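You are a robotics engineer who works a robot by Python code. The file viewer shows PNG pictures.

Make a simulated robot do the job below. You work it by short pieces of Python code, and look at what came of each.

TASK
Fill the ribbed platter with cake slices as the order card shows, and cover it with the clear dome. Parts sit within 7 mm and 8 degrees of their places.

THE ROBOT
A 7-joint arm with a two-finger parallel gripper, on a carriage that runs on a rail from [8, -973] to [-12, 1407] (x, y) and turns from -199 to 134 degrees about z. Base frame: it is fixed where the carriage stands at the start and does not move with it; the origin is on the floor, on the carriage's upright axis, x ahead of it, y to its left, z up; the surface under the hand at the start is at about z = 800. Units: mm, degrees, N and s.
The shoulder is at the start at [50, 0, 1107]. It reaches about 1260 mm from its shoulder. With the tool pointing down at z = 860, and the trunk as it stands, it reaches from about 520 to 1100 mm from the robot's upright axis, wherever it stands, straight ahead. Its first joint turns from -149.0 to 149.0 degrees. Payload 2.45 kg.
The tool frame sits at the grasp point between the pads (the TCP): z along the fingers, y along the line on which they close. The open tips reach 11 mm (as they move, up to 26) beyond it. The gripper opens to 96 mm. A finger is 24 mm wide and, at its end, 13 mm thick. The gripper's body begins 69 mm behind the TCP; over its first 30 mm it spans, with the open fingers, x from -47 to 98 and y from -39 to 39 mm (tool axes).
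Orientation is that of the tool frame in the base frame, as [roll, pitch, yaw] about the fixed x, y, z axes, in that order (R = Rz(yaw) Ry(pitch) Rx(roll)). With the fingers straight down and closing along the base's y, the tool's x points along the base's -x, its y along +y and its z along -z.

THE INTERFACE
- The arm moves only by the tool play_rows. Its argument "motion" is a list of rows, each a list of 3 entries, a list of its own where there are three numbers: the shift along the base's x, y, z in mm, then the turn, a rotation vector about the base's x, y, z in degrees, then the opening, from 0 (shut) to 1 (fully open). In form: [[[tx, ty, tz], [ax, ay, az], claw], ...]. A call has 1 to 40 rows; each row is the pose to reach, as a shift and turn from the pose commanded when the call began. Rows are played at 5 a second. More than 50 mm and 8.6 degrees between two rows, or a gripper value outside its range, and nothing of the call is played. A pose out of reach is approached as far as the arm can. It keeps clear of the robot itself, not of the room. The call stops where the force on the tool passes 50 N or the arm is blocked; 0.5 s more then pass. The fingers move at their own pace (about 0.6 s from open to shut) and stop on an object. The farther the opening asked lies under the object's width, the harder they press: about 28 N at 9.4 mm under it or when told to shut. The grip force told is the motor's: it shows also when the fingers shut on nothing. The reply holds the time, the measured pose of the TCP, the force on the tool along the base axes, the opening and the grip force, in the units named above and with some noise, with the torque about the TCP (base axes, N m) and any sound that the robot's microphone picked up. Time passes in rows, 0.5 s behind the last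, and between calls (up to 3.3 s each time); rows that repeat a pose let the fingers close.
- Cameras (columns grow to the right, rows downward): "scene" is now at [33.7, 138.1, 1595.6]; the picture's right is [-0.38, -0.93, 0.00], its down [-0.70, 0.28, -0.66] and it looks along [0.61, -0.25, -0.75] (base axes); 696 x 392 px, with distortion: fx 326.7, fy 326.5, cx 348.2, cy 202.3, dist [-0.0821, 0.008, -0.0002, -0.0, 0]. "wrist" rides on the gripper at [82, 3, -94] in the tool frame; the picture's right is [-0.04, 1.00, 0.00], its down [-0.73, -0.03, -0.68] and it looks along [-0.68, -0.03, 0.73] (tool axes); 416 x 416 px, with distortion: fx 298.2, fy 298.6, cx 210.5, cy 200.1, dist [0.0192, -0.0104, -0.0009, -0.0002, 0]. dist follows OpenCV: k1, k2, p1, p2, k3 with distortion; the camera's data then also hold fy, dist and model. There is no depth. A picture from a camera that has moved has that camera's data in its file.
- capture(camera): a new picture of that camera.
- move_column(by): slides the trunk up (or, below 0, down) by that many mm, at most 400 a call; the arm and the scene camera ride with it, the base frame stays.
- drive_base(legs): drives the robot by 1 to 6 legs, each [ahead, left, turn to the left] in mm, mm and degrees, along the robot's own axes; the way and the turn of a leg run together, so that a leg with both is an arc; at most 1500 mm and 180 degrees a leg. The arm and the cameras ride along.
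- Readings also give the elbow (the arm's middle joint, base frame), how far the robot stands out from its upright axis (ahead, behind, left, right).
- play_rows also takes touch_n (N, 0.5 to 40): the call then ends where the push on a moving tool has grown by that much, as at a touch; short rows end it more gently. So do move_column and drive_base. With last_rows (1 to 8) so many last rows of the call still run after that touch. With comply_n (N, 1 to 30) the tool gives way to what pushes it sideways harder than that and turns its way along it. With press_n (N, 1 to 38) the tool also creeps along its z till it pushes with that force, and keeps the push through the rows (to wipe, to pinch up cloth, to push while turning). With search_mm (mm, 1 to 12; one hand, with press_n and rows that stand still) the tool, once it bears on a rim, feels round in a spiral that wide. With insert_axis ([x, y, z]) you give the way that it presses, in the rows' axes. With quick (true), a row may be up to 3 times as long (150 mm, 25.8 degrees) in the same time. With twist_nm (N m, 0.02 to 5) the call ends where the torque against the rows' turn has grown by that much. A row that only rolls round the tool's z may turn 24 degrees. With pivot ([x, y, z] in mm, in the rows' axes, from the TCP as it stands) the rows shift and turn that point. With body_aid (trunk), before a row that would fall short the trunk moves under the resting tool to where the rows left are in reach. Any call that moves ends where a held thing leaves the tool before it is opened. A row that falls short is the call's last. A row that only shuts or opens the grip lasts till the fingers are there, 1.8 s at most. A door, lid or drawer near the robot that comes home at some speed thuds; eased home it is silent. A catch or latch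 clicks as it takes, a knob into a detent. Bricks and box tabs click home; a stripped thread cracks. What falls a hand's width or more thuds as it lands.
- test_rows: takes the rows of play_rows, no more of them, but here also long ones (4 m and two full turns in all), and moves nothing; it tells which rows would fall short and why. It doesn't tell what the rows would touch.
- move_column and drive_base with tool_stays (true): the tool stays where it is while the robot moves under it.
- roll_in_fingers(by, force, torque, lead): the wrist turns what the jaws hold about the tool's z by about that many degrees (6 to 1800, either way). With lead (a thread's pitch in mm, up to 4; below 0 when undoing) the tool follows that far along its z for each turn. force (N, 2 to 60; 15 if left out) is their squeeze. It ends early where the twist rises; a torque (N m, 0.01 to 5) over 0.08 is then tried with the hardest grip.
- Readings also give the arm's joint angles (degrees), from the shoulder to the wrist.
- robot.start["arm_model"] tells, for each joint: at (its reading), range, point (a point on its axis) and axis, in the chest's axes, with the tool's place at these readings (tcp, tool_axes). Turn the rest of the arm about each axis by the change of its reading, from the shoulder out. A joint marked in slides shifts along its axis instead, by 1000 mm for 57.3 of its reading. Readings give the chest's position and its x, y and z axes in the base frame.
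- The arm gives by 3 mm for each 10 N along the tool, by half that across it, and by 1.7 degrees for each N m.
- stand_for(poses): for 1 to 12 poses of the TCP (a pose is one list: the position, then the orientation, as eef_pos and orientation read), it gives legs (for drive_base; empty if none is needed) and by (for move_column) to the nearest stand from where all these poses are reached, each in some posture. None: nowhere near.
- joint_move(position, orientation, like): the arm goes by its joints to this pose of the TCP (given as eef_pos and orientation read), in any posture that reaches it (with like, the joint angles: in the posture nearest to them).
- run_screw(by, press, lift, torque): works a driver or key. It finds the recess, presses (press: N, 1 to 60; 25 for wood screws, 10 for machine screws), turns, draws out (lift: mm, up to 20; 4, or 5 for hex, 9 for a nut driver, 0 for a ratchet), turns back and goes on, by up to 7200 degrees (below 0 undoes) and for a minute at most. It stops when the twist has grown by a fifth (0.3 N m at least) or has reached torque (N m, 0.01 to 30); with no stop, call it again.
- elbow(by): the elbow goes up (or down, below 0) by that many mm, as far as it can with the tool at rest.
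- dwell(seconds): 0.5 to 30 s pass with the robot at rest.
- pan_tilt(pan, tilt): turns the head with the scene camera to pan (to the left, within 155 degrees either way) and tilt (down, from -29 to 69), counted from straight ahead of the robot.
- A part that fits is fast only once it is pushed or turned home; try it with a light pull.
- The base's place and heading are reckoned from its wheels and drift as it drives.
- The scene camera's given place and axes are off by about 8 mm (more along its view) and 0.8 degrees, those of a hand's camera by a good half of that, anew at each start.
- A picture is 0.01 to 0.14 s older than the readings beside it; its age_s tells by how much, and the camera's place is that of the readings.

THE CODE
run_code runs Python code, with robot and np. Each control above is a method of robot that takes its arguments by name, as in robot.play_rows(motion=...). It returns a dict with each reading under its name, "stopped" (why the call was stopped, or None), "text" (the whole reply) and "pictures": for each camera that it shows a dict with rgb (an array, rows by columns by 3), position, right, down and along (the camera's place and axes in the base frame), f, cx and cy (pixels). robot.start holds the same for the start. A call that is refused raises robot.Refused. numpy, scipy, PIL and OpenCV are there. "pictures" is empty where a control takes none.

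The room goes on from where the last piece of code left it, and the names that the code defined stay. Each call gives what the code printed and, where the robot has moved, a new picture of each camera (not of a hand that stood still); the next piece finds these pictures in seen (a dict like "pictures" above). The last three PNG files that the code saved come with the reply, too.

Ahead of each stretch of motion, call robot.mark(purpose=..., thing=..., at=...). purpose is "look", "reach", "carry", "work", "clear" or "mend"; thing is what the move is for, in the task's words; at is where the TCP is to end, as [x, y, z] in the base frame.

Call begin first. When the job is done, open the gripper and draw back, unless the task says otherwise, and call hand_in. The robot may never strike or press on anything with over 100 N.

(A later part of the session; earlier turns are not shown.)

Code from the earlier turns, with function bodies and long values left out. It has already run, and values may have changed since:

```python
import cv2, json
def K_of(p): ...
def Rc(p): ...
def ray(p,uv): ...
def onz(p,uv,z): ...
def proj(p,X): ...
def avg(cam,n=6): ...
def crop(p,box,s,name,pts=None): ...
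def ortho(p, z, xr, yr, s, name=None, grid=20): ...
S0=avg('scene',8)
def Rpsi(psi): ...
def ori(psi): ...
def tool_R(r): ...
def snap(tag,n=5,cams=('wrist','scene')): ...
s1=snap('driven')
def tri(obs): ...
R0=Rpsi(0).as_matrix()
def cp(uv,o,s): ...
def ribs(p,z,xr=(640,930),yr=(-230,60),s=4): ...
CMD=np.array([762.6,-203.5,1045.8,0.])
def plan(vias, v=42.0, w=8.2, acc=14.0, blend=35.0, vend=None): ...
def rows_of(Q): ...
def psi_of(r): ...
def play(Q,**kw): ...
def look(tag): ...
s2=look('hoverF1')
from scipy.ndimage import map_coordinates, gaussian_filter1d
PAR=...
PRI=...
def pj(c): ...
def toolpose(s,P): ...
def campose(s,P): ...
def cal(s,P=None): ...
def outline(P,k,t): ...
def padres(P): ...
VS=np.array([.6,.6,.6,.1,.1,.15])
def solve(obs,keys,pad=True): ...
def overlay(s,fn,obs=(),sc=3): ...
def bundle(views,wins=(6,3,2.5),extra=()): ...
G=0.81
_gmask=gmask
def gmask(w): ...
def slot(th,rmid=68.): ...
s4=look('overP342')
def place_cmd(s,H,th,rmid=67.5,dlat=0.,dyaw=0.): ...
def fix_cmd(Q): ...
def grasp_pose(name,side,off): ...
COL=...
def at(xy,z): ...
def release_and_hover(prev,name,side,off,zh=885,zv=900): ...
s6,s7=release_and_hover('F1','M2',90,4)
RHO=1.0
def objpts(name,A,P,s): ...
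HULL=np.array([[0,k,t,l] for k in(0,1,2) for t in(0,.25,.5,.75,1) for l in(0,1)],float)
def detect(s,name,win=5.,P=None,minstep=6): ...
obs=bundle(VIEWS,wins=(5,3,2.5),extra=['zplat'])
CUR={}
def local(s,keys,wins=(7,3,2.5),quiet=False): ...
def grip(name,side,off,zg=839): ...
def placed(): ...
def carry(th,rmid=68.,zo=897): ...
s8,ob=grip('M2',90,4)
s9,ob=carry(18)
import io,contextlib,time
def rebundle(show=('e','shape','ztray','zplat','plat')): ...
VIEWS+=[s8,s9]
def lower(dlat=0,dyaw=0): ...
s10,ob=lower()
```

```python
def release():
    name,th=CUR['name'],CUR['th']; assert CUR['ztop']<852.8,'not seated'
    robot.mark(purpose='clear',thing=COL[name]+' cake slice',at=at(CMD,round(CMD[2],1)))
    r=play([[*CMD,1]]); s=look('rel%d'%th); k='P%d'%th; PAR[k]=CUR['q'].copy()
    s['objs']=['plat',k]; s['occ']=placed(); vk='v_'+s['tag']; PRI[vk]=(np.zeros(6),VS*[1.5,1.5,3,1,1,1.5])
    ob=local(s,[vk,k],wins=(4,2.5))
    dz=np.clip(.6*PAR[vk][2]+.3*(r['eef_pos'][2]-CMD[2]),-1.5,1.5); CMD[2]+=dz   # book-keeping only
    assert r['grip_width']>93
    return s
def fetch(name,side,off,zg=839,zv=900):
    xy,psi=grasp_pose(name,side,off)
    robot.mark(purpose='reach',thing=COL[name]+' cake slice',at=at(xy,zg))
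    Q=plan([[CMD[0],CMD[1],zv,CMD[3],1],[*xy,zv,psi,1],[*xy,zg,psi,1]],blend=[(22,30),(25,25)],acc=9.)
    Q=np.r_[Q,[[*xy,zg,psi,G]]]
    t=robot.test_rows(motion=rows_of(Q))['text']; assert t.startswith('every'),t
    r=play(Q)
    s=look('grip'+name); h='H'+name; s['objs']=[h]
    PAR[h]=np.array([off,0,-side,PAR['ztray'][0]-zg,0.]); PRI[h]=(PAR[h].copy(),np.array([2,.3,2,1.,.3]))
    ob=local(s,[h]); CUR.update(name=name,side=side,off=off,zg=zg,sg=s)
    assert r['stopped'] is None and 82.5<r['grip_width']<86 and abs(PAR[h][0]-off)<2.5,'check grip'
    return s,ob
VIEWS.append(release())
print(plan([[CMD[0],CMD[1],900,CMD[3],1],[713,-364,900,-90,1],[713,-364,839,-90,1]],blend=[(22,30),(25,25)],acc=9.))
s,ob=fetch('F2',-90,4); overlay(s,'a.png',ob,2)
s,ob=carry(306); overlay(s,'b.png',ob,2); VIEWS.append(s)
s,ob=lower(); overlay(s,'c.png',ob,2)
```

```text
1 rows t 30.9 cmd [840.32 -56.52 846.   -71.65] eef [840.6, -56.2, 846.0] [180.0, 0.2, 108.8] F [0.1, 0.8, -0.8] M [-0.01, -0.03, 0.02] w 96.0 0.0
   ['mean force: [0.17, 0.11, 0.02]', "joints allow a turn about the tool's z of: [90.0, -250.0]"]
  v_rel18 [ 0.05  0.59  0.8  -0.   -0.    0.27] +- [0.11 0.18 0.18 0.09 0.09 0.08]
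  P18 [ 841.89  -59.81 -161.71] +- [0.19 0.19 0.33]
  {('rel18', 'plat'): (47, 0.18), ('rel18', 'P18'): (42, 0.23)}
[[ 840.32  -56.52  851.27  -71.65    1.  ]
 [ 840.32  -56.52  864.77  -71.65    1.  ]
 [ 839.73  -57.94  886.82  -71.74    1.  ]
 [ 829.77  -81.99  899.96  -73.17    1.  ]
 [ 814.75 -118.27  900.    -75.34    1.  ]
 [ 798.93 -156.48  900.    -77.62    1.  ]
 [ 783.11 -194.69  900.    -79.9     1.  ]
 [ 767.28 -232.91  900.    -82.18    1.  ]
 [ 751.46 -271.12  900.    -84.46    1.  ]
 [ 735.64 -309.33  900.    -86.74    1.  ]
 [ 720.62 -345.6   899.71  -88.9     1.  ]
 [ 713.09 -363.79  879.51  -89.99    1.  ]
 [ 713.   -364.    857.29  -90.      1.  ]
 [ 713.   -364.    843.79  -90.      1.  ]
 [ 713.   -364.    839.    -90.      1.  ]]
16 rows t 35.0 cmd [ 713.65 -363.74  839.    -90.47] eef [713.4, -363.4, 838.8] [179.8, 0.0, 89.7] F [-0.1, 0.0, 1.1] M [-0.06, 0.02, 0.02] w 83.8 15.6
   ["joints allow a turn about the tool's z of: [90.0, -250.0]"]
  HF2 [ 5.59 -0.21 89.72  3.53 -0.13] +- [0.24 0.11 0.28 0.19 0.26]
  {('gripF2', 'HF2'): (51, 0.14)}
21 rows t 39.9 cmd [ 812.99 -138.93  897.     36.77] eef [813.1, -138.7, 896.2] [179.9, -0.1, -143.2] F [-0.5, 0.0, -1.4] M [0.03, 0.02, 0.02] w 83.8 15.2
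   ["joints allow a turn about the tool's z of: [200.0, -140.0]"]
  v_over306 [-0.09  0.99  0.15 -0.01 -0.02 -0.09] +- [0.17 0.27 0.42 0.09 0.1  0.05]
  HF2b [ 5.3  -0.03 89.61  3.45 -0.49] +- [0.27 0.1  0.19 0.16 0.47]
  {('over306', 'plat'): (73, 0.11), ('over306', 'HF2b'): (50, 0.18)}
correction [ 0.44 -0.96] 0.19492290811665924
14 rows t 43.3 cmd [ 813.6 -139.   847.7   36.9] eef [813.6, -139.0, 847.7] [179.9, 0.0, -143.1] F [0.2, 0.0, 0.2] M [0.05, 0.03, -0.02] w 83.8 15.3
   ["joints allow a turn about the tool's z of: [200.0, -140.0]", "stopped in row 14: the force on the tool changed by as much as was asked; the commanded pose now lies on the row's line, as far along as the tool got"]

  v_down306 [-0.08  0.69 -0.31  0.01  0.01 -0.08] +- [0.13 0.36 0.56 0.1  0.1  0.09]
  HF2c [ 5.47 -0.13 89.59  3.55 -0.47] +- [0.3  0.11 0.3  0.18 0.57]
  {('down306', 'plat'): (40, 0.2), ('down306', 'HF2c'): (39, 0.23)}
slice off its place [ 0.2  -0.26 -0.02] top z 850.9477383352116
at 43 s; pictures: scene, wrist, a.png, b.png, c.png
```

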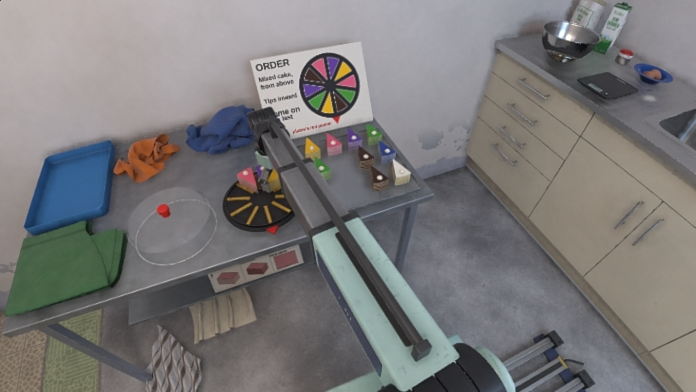

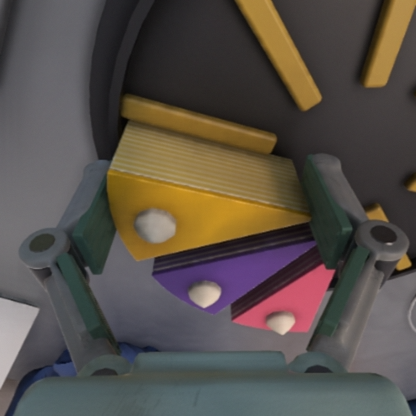

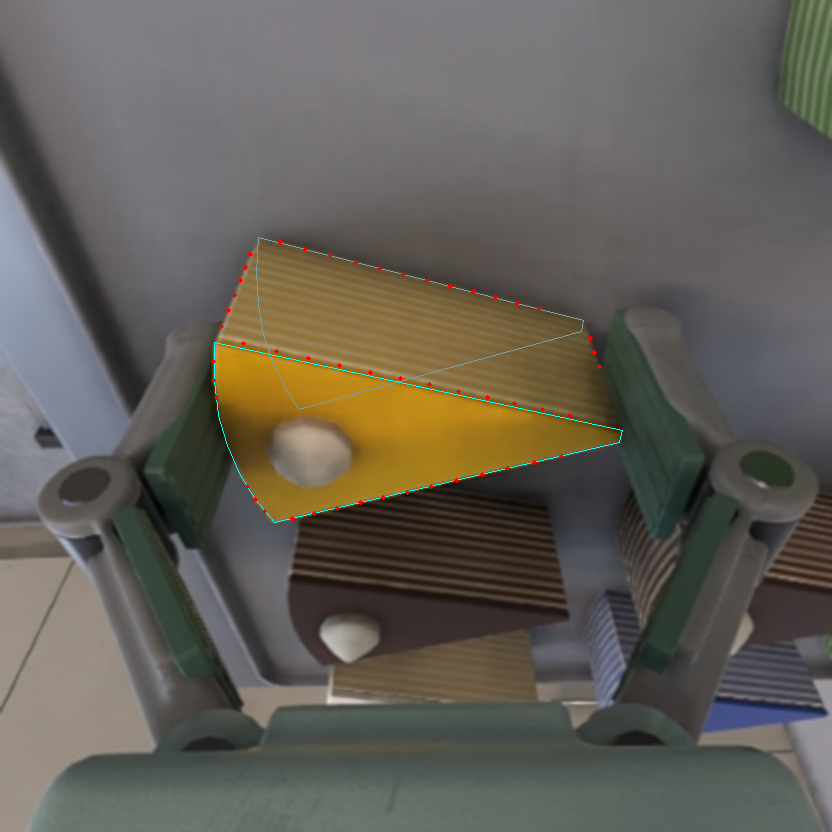

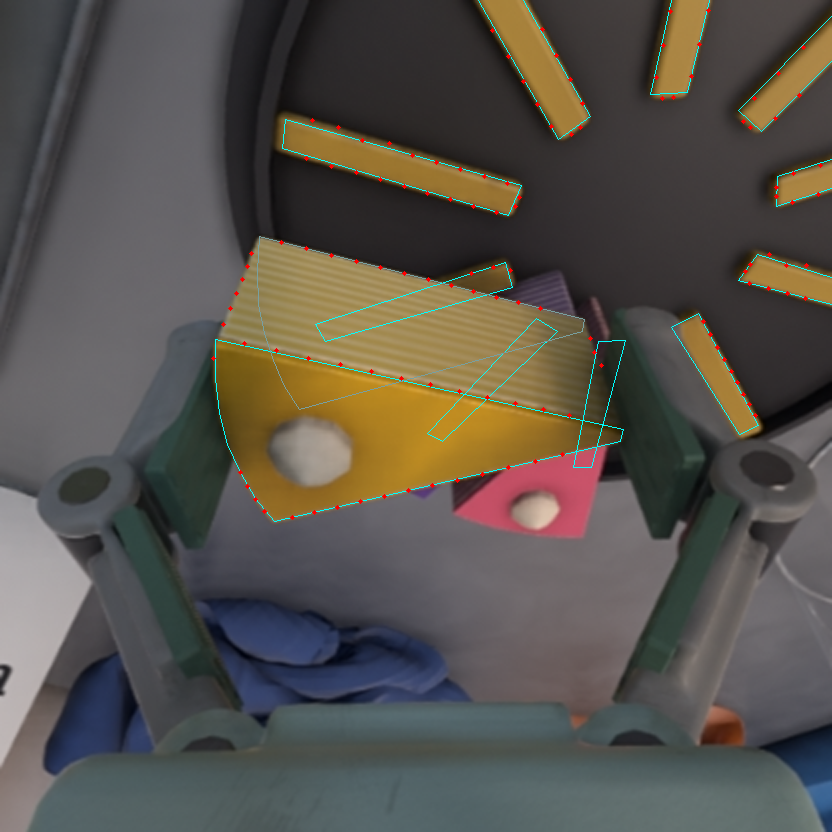

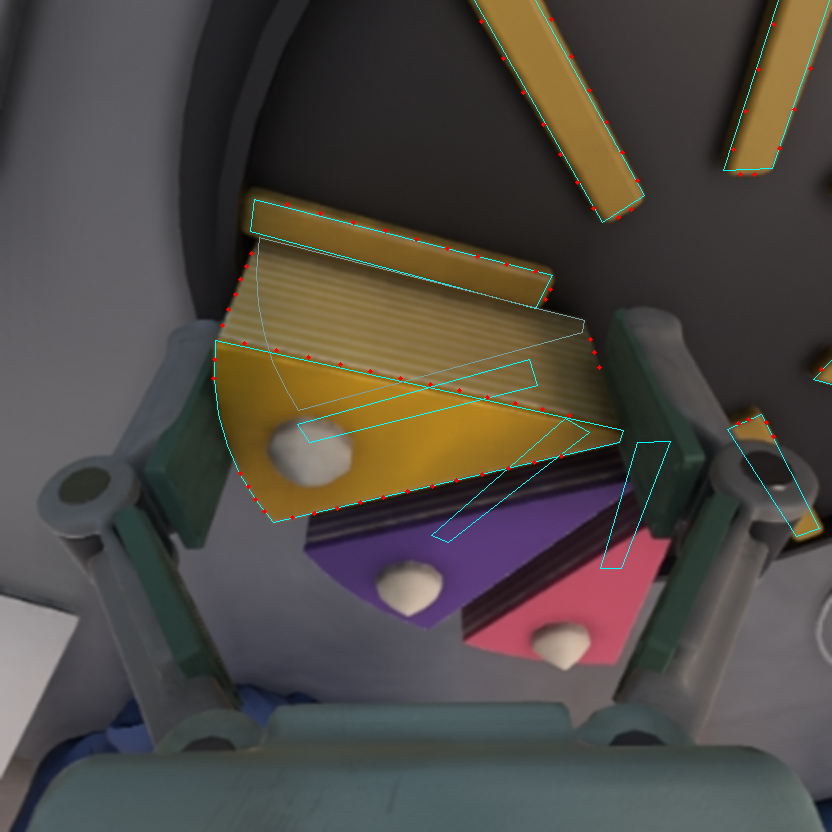

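```python
sg=CUR['sg']; sg['objs']=['HF2','F3']; VIEWS.append(sg)
PAR['B2']=np.array([932.5,-370.5,0.]); s7['objs']=['M2','M1','B2']; s1['objs'].append('B2')
for win in(8,4,2.5):
    ob=[o for o in(detect(s,'B2',win) for s in(s1,s7)) if o]; sd,st=solve(ob,['B2'])
print(PAR['B2'],sd,st)
rebundle(); print({k:PAR[k] for k in('F3','B2','B3','M3','v_gripF2')})
_release=release
def release():
    s=_release(); CMD[:2]+=.6*np.clip(PAR['v_'+s['tag']][:2],-1.5,1.5); return s
VIEWS.append(release())
s,ob=fetch('F3',90,4); overlay(s,'a.png',ob,2)
s,ob=carry(54); overlay(s,'b.png',ob,2); VIEWS.append(s)
s,ob=lower(); overlay(s,'c.png',ob,2)
```

```text
[ 932.81 -369.87    0.33] {'B2': array([0.37, 0.26, 0.99])} {('hoverM2', 'B2'): (32, 0.12)}
{'e': array([ 4.3 , -0.45,  3.18, -0.2 ,  0.16, -0.28]), 'shape': array([83.18, 54.62,  4.57,  1.9 , 40.01]), 'ztray': array([842.84]), 'zplat': array([850.86]), 'plat': array([777.07, -81.26,   0.48, 815.61])} 7
{'F3': array([ 712.82, -446.99,    0.21]), 'B2': array([ 932.68, -370.22,    0.2 ]), 'B3': array([ 931.3 , -450.99,   -1.56]), 'M3': array([ 822.3 , -448.64,   -0.  ]), 'v_gripF2': array([ 0.44,  0.87,  0.27,  0.01, -0.02,  0.06])}
1 rows t 44.1 cmd [ 813.43 -139.89  847.7    36.97] eef [813.6, -139.1, 847.7] [179.9, 0.0, -143.1] F [0.1, -0.3, -0.6] M [0.0, 0.0, 0.01] w 96.2 0.0
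   ['mean force: [-0.15, -0.19, 0.35]', "joints allow a turn about the tool's z of: [200.0, -140.0]"]
  v_rel306 [-0.05  0.51 -0.42  0.01  0.02 -0.1 ] +- [0.09 0.23 0.16 0.1  0.09 0.14]
  P306 [ 817.8  -136.16  126.37] +- [0.18 0.23 0.36]
  {('rel306', 'plat'): (35, 0.21), ('rel306', 'P306'): (41, 0.18)}
16 rows t 48.2 cmd [ 712.83 -450.99  839.     90.21] eef [713.9, -450.1, 838.6] [-179.9, 0.0, -89.6] F [0.8, -0.2, 1.4] M [-0.04, 0.01, -0.02] w 84.0 15.5
   ["joints allow a turn about the tool's z of: [280.0, -60.0]"]
  HF3 [  3.63   0.25 -89.04   2.57   0.19] +- [0.25 0.09 0.38 0.2  0.28]
  {('gripF3', 'HF3'): (49, 0.23)}
21 rows t 52.8 cmd [813.51 -23.95 897.   -36.47] eef [813.7, -24.8, 896.0] [179.9, 0.0, 143.4] F [-0.4, -0.5, -0.9] M [0.01, 0.02, -0.01] w 84.0 15.1
   ["joints allow a turn about the tool's z of: [120.0, -220.0]"]
  v_over54 [ 0.31 -0.82  0.41  0.   -0.01 -0.07] +- [0.18 0.28 0.42 0.1  0.1  0.08]
  HF3b [  2.98   0.33 -88.78   2.87   0.14] +- [0.26 0.08 0.19 0.16 0.49]
  {('over54', 'plat'): (69, 0.12), ('over54', 'HF3b'): (56, 0.16)}
correction [0.17 0.38] -0.19563593689587577
14 rows t 56.3 cmd [813.5 -24.5 846.9 -36.4] eef [813.5, -24.5, 846.9] [180.0, -0.1, 143.6] F [-0.1, -0.5, 0.8] M [-0.03, 0.04, -0.01] w 84.0 15.0
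   ["joints allow a turn about the tool's z of: [120.0, -220.0]", "stopped in row 14: the force on the tool changed by as much as was asked; the commanded pose now lies on the row's line, as far along as the tool got"]

  v_down54 [-0.24 -0.71  1.01 -0.01  0.01  0.25] +- [0.12 0.37 0.57 0.1  0.1  0.1 ]
  HF3c [  2.91   0.19 -89.06   3.45   0.49] +- [0.32 0.11 0.32 0.21 0.61]
  {('down54', 'plat'): (41, 0.13), ('down54', 'HF3c'): (44, 0.24)}
slice off its place [-0.68  0.05  0.04] top z 851.3592061317776
at 56 s; pictures: scene, wrist, a.png, b.png, c.png
```

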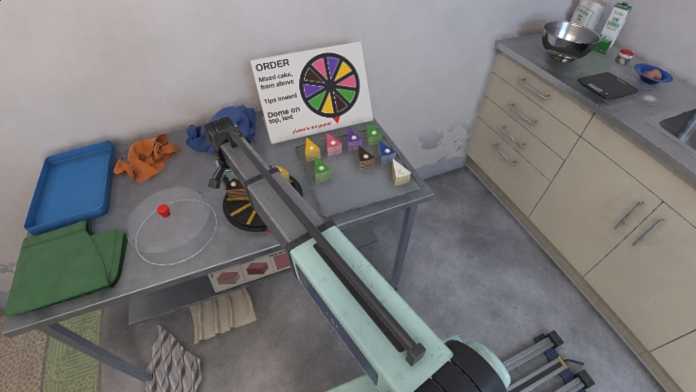

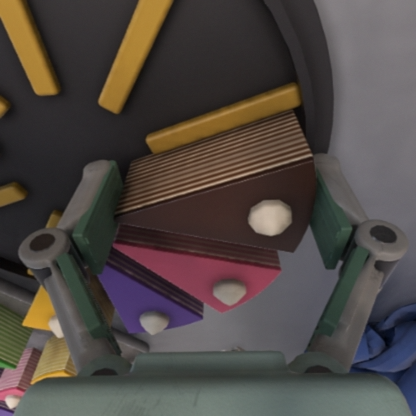

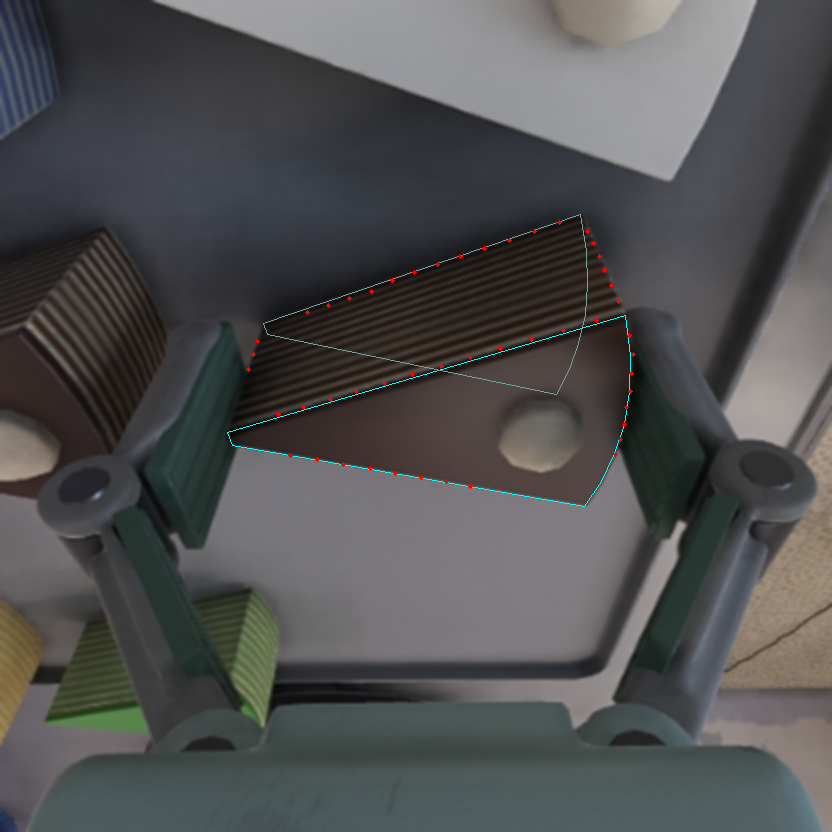

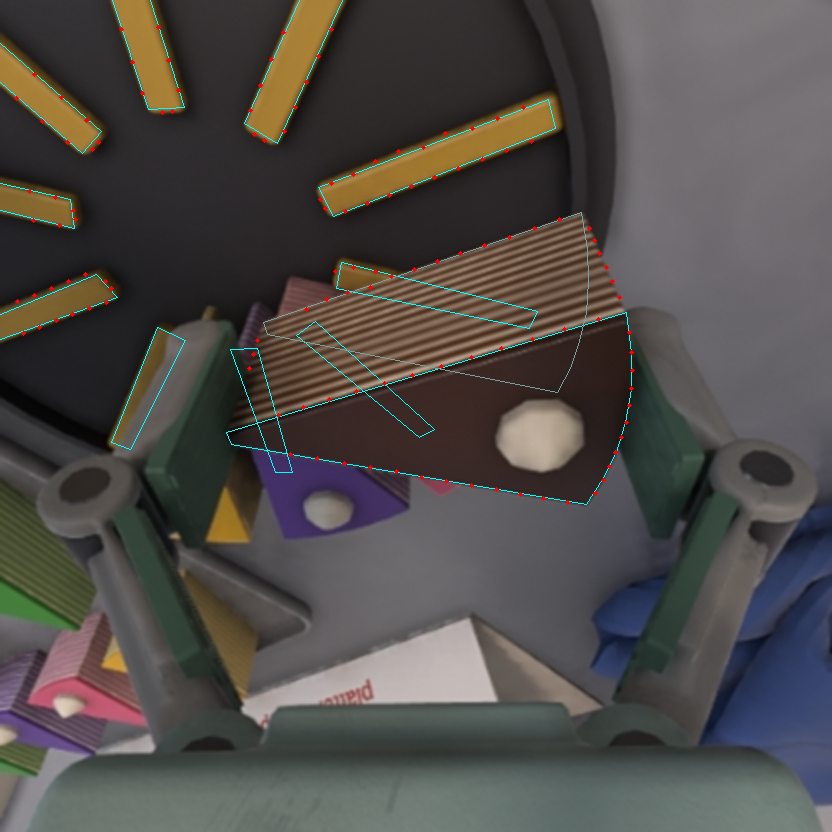

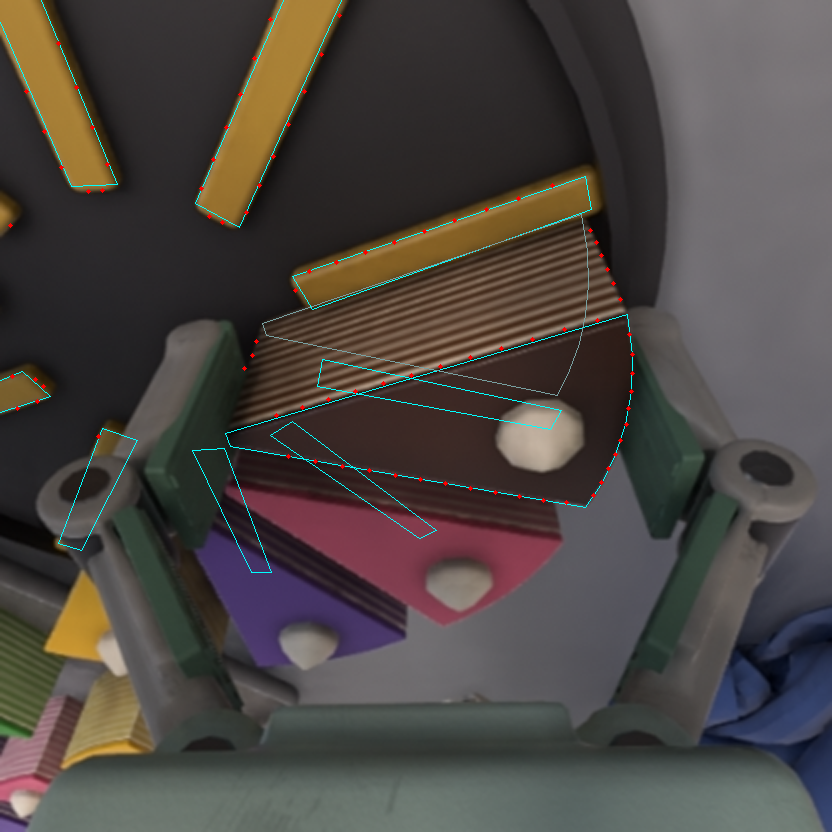

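```python
c1=onz(cal(s1),[(237,225.5),(100,226)],800); print(c1)
t1=tri([(S0,(308.7,49)),(s2['scene'],(250.3,59))]); t2=tri([(S0,(410.2,33.3)),(s2['scene'],(360.7,41))]); print(t1,t2)
assert min(c1[:,0].min(),t1[0][0],t2[0][0])>1035
VIEWS.append(release())
s,ob=fetch('B2',-90,4); overlay(s,'a.png',ob,2); gB2=s
s,ob=carry(270); overlay(s,'b.png',ob,2); VIEWS.append(s)
s,ob=lower(); overlay(s,'c.png',ob,2)
```

```text
[[1045.84 -168.92  800.  ]
 [1038.24 -396.88  800.  ]]
(array([1205.75, -179.79, 1078.12]), [array([-0.1, -0.4]), array([0.1, 0.4])]) (array([1186.03, -596.3 , 1082.57]), [array([-0. , -0.1]), array([0. , 0.1])])
1 rows t 56.8 cmd [813.67 -23.58 846.9  -36.67] eef [813.5, -24.6, 846.8] [180.0, -0.1, 143.6] F [-0.2, 0.4, -0.4] M [-0.02, 0.03, 0.0] w 96.3 0.1
   ['mean force: [-0.12, -0.09, 0.17]', "joints allow a turn about the tool's z of: [120.0, -220.0]"]
  v_rel54 [-0.18 -1.04  0.6  -0.02  0.02  0.25] +- [0.09 0.23 0.2  0.1  0.09 0.12]
  P54 [ 816.25  -26.19 -125.69] +- [0.21 0.23 0.39]
  {('rel54', 'plat'): (40, 0.13), ('rel54', 'P54'): (40, 0.27)}
17 rows t 61.1 cmd [ 932.66 -366.22  839.    -89.8 ] eef [932.9, -364.8, 839.1] [-180.0, -0.3, 90.3] F [0.0, 0.3, 0.3] M [0.01, -0.03, 0.0] w 84.1 15.5
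   ["joints allow a turn about the tool's z of: [90.0, -250.0]"]
  HB2 [ 5.62 -0.2  89.9   3.06 -0.22] +- [0.24 0.1  0.29 0.2  0.27]
  {('gripB2', 'HB2'): (51, 0.12)}
16 rows t 64.9 cmd [ 772.03 -149.12  897.      0.59] eef [771.3, -148.6, 896.1] [-180.0, 0.0, -179.6] F [0.8, -0.3, -1.8] M [-0.01, -0.02, 0.01] w 84.1 15.4
   ["joints allow a turn about the tool's z of: [160.0, -170.0]"]
  v_over270 [ 0.4   0.63  0.33  0.01 -0.01 -0.06] +- [0.25 0.23 0.42 0.09 0.1  0.11]
  HB2b [ 5.4  -0.15 89.67  3.02 -0.24] +- [0.26 0.09 0.19 0.16 0.46]
  {('over270', 'plat'): (59, 0.14), ('over270', 'HB2b'): (49, 0.18)}
correction [-0.18 -0.69] 0.2884110999272438
14 rows t 68.3 cmd [ 772.7 -149.8  847.6    1. ] eef [772.7, -149.8, 847.6] [179.9, 0.0, -179.0] F [1.3, 0.1, -0.1] M [0.02, 0.03, -0.02] w 84.1 15.0
   ["joints allow a turn about the tool's z of: [160.0, -170.0]", "stopped in row 14: the force on the tool changed by as much as was asked; the commanded pose now lies on the row's line, as far along as the tool got"]

  v_down270 [ 0.57  0.37 -0.1   0.01 -0.01 -0.01] +- [0.32 0.28 0.56 0.1  0.1  0.14]
  HB2c [ 5.39 -0.15 89.82  3.19 -0.27] +- [0.31 0.11 0.33 0.19 0.58]
  {('down270', 'plat'): (34, 0.16), ('down270', 'HB2c'): (37, 0.24)}
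slice off its place [ 0.16 -0.26  0.2 ] top z 850.6894299039034
at 68 s; pictures: scene, wrist, a.png, b.png, c.png
```

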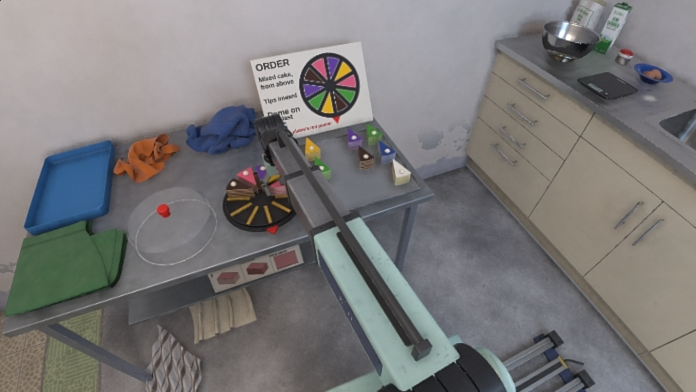

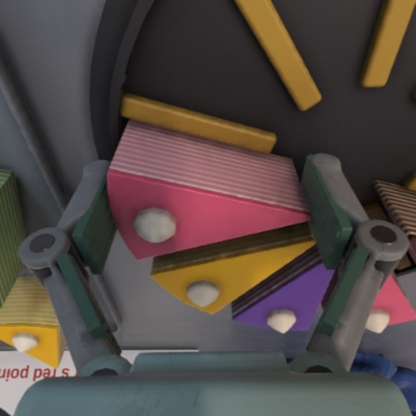

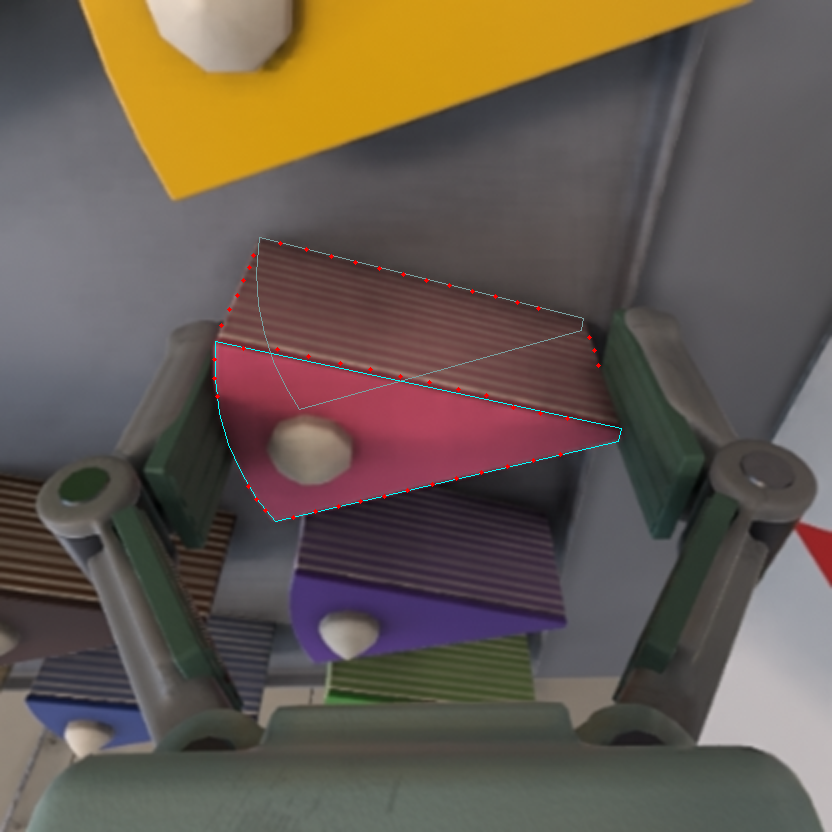

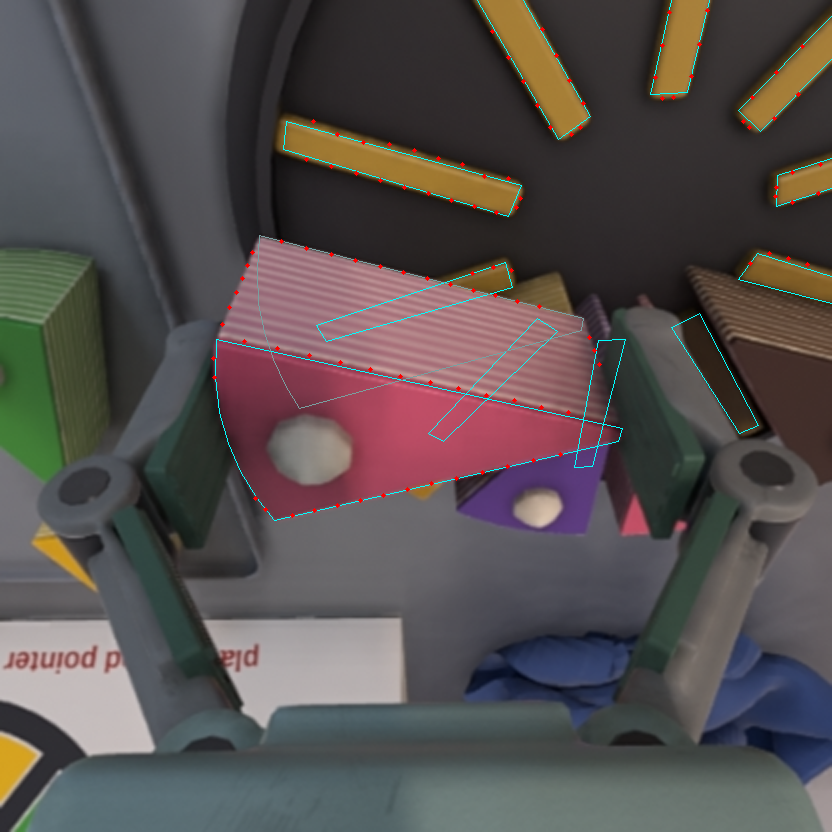

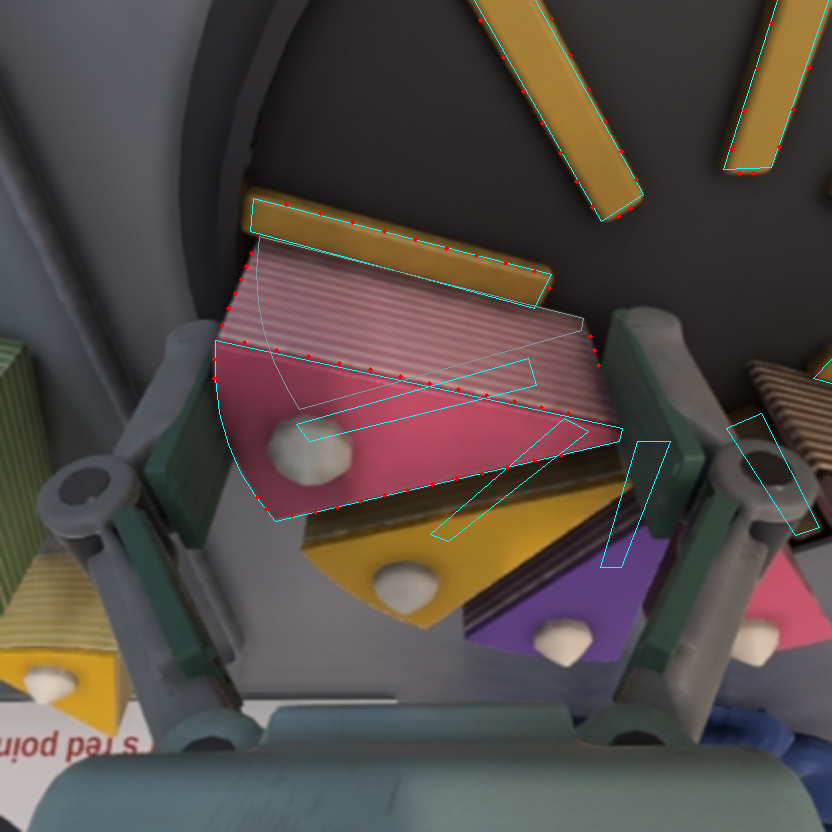

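```python
gB2['objs']=['HB2','B3','B1']; VIEWS.append(gB2); PAR['v_gripB2']=np.array([0,1.,0,0,0,0])
rebundle(); print({k:PAR[k] for k in('B1','B3','M3','v_gripB2')})
VIEWS.append(release())
s,ob=fetch('B3',90,4.5); overlay(s,'a.png',ob,2); gB3=s
s,ob=carry(90); overlay(s,'b.png',ob,2); VIEWS.append(s)
s,ob=lower(-.3,.6); overlay(s,'c.png',ob,2)
```

```text
{'e': array([ 4.33, -0.42,  3.11, -0.17,  0.17, -0.3 ]), 'shape': array([83.17, 54.7 ,  4.6 ,  1.98, 39.97]), 'ztray': array([842.71]), 'zplat': array([850.75]), 'plat': array([777.05, -81.15,   0.51, 815.18])} 14
{'B1': array([ 933.88, -291.41,   -1.75]), 'B3': array([ 931.7 , -451.55,   -2.81]), 'M3': array([ 822.32, -448.85,    0.03]), 'v_gripB2': array([-0.25,  0.33,  0.22, -0.  ,  0.  ,  0.01])}
1 rows t 69.1 cmd [ 771.84 -149.82  847.6     0.88] eef [772.7, -149.9, 847.6] [179.9, 0.0, -179.0] F [0.4, -0.3, -1.0] M [0.04, -0.01, 0.01] w 95.8 0.1
   ['mean force: [0.23, -0.23, -0.09]', "joints allow a turn about the tool's z of: [160.0, -170.0]"]
  v_rel270 [ 0.32  0.23 -0.01  0.   -0.01 -0.01] +- [0.17 0.18 0.17 0.09 0.1  0.14]
  P270 [ 777.62 -149.6    90.71] +- [0.2  0.22 0.38]
  {('rel270', 'plat'): (34, 0.17), ('rel270', 'P270'): (40, 0.13)}
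19 rows t 73.8 cmd [ 931.48 -456.04  839.     87.19] eef [931.3, -455.8, 839.2] [-179.9, -0.1, -92.7] F [-0.7, -0.4, 0.8] M [0.0, -0.01, 0.0] w 84.0 15.7
   ["joints allow a turn about the tool's z of: [270.0, -70.0]"]
  HB3 [  5.87   0.36 -90.33   2.46   0.25] +- [0.27 0.1  0.39 0.21 0.28]
  {('gripB3', 'HB3'): (49, 0.26)}
17 rows t 77.8 cmd [770.58 -13.6  897.     0.83] eef [770.0, -12.4, 896.2] [179.9, 0.0, -179.1] F [-0.1, 0.0, -0.5] M [-0.01, -0.01, 0.0] w 84.0 15.4
   ["joints allow a turn about the tool's z of: [150.0, -180.0]"]
  v_over90 [-0.18  0.81 -0.2   0.04 -0.01 -0.06] +- [0.26 0.24 0.43 0.09 0.1  0.12]
  HB3b [  5.28   0.32 -90.04   2.91   0.27] +- [0.26 0.08 0.19 0.16 0.47]
  {('over90', 'plat'): (56, 0.11), ('over90', 'HB3b'): (56, 0.18)}
correction [ 1.08 -0.78] 0.36993524945970546
14 rows t 81.2 cmd [770.2 -13.9 848.4   0.9] eef [770.2, -13.9, 848.4] [180.0, 0.1, -179.1] F [0.4, 0.2, 0.0] M [-0.08, -0.01, 0.01] w 84.0 15.3
   ["joints allow a turn about the tool's z of: [150.0, -180.0]", "stopped in row 14: the force on the tool changed by as much as was asked; the commanded pose now lies on the row's line, as far along as the tool got"]

  v_down90 [-0.41 -0.09 -0.71 -0.   -0.   -0.16] +- [0.32 0.27 0.54 0.1  0.1  0.14]
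  HB3c [  5.28   0.3  -90.28   3.17   0.64] +- [0.31 0.1  0.33 0.2  0.61]
  {('down90', 'plat'): (36, 0.11), ('down90', 'HB3c'): (44, 0.24)}
slice off its place [ 0.08 -0.93  0.25] top z 850.8595216737174
at 81 s; pictures: scene, wrist, a.png, b.png, c.png
```

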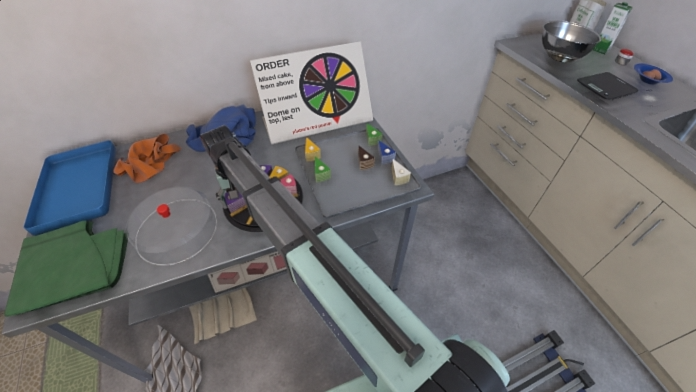

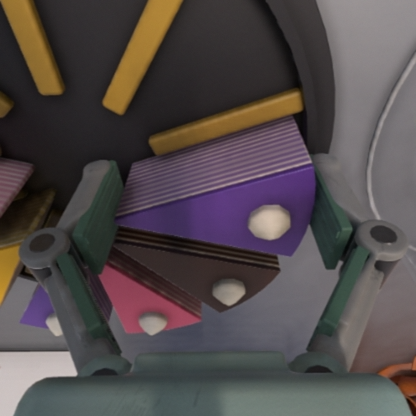

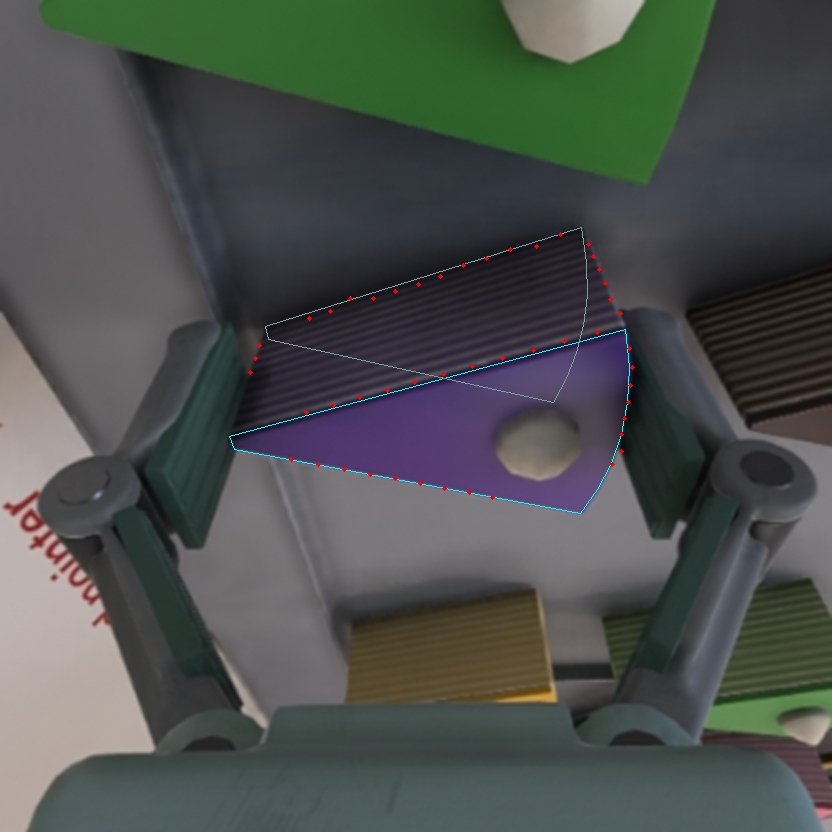

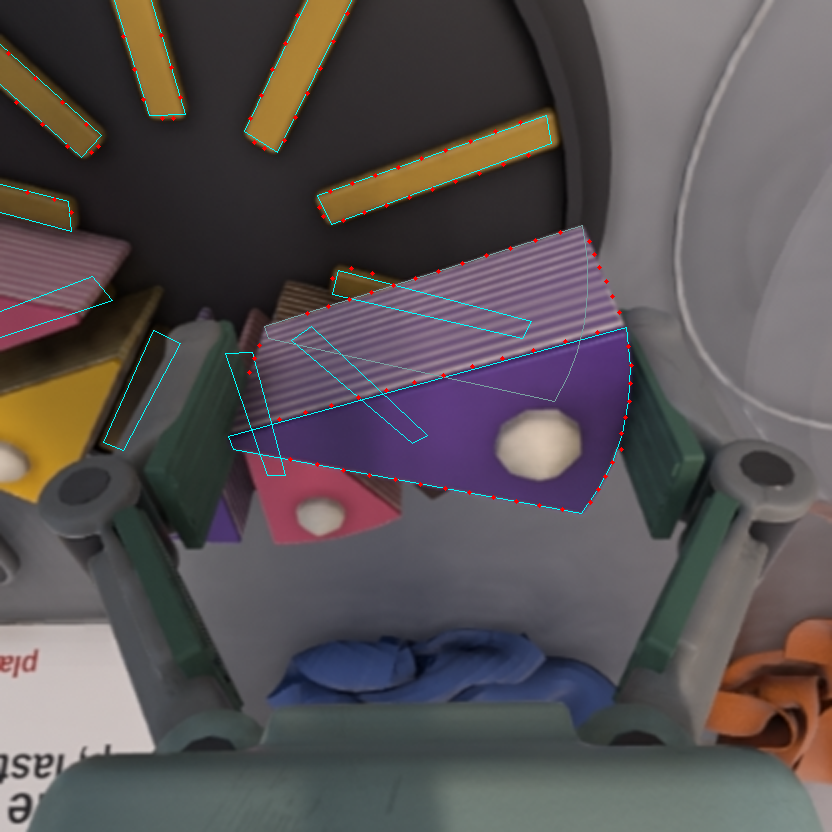

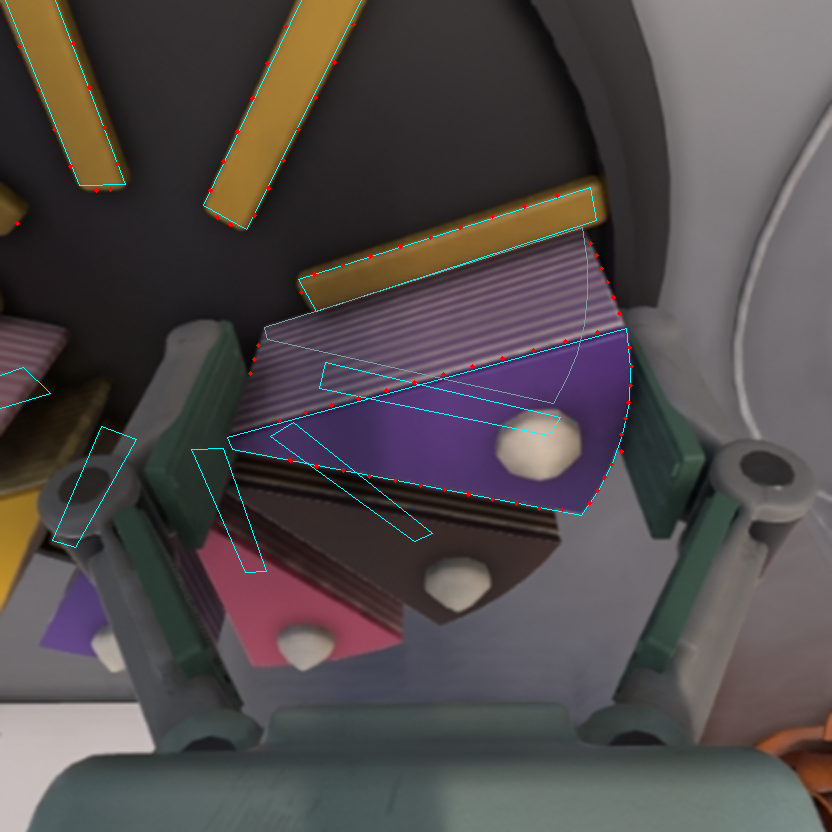

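```python
PAR['B4']=np.array([930.5,-530.,0.]); gB3['objs']=['B3','B4']; PAR['v_gripB3']=np.zeros(6)
print(onz(cal(gB3),cp([(42,10),(648,183)],(0,0),2),842.7))
q=onz(cal(gB3),cp([(42,10),(648,183)],(0,0),2),842.7); d=q[0]-q[1]; a=np.arctan2(d[1],d[0])+np.arctan2(27.35,78.6)
PAR['B4']=np.array([q[0,0]-41.6*np.cos(a),q[0,1]-41.6*np.sin(a),np.degrees(a)]); print(PAR['B4'])
ob=local(gB3,['B4','v_gripB3']); overlay(gB3,'a.png',ob,2)
assert np.linalg.norm(PAR['B4'][:2]-[930.5,-530])<4
VIEWS.append(release())
s,ob=fetch('B4',-90,3.5); overlay(s,'a.png',ob,2); gB4=s
s,ob=carry(234); overlay(s,'b.png',ob,2); VIEWS.append(s)
s,ob=lower(); overlay(s,'c.png',ob,2)
```

```text
[[ 972.28 -531.18  842.7 ]
 [ 894.05 -502.96  842.7 ]]
[ 930.69 -530.71   -0.65]
  B4 [ 930.95 -531.26   -0.92] +- [0.26 0.21 0.19]
  v_gripB3 [ 0.27 -1.11  0.9  -0.03 -0.03 -0.02] +- [0.13 0.26 0.22 0.1  0.1  0.14]
  {('gripB3', 'B3'): (31, 0.32), ('gripB3', 'B4'): (16, 0.07)}
1 rows t 81.8 cmd [771.66 -14.39 848.4    1.2 ] eef [770.2, -13.9, 848.3] [180.0, 0.1, -179.1] F [0.6, 0.7, 0.2] M [-0.05, -0.02, 0.02] w 96.3 0.1
   ['mean force: [0.1, -0.23, 0.48]', "joints allow a turn about the tool's z of: [150.0, -180.0]"]
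  v_rel90 [-0.43 -0.13 -0.72  0.01 -0.   -0.17] +- [0.18 0.18 0.19 0.09 0.1  0.14]
  P90 [776.61 -14.25 -89.03] +- [0.22 0.22 0.37]
  {('rel90', 'plat'): (36, 0.11), ('rel90', 'P90'): (43, 0.25)}
21 rows t 87.1 cmd [ 931.   -527.77  839.    -90.92] eef [931.6, -527.0, 839.4] [-179.9, -0.1, 89.1] F [0.0, 0.0, 1.6] M [-0.01, 0.02, 0.01] w 84.1 15.2
   ["joints allow a turn about the tool's z of: [100.0, -240.0]"]
  HB4 [ 3.91 -0.27 90.18  3.09 -0.13] +- [0.22 0.1  0.3  0.19 0.26]
  {('gripB4', 'HB4'): (53, 0.23)}
16 rows t 90.8 cmd [ 734.55 -134.01  897.    -35.67] eef [734.2, -133.4, 894.8] [-179.9, 0.0, 144.4] F [0.1, -0.5, -0.5] M [-0.02, -0.01, -0.03] w 84.1 15.3
   ["joints allow a turn about the tool's z of: [130.0, -210.0]"]
  v_over234 [-0.4   1.36 -0.33  0.    0.01  0.08] +- [0.32 0.17 0.46 0.1  0.1  0.13]
  HB4b [ 3.78 -0.15 90.03  3.15 -0.23] +- [0.25 0.09 0.19 0.16 0.44]
  {('over234', 'plat'): (45, 0.13), ('over234', 'HB4b'): (54, 0.15)}
correction [ 0.44 -1.56] 0.06958550773264705
14 rows t 94.2 cmd [ 734.7 -135.   847.2  -35.7] eef [734.7, -135.0, 847.2] [-179.9, 0.1, 144.3] F [0.0, -0.5, 0.4] M [-0.04, 0.05, 0.0] w 84.1 15.6
   ["joints allow a turn about the tool's z of: [130.0, -210.0]", "stopped in row 14: the force on the tool changed by as much as was asked; the commanded pose now lies on the row's line, as far along as the tool got"]

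  v_down234 [ 0.48  0.6  -0.2   0.01 -0.01 -0.04] +- [0.37 0.09 0.55 0.1  0.1  0.14]
  HB4c [ 3.57 -0.17 89.89  3.44 -0.77] +- [0.28 0.11 0.29 0.18 0.53]
  {('down234', 'plat'): (34, 0.12), ('down234', 'HB4c'): (42, 0.13)}
slice off its place [ 0.7  -0.66 -0.26] top z 850.4411312849659
at 94 s; pictures: scene, wrist, a.png, b.png, c.png
```

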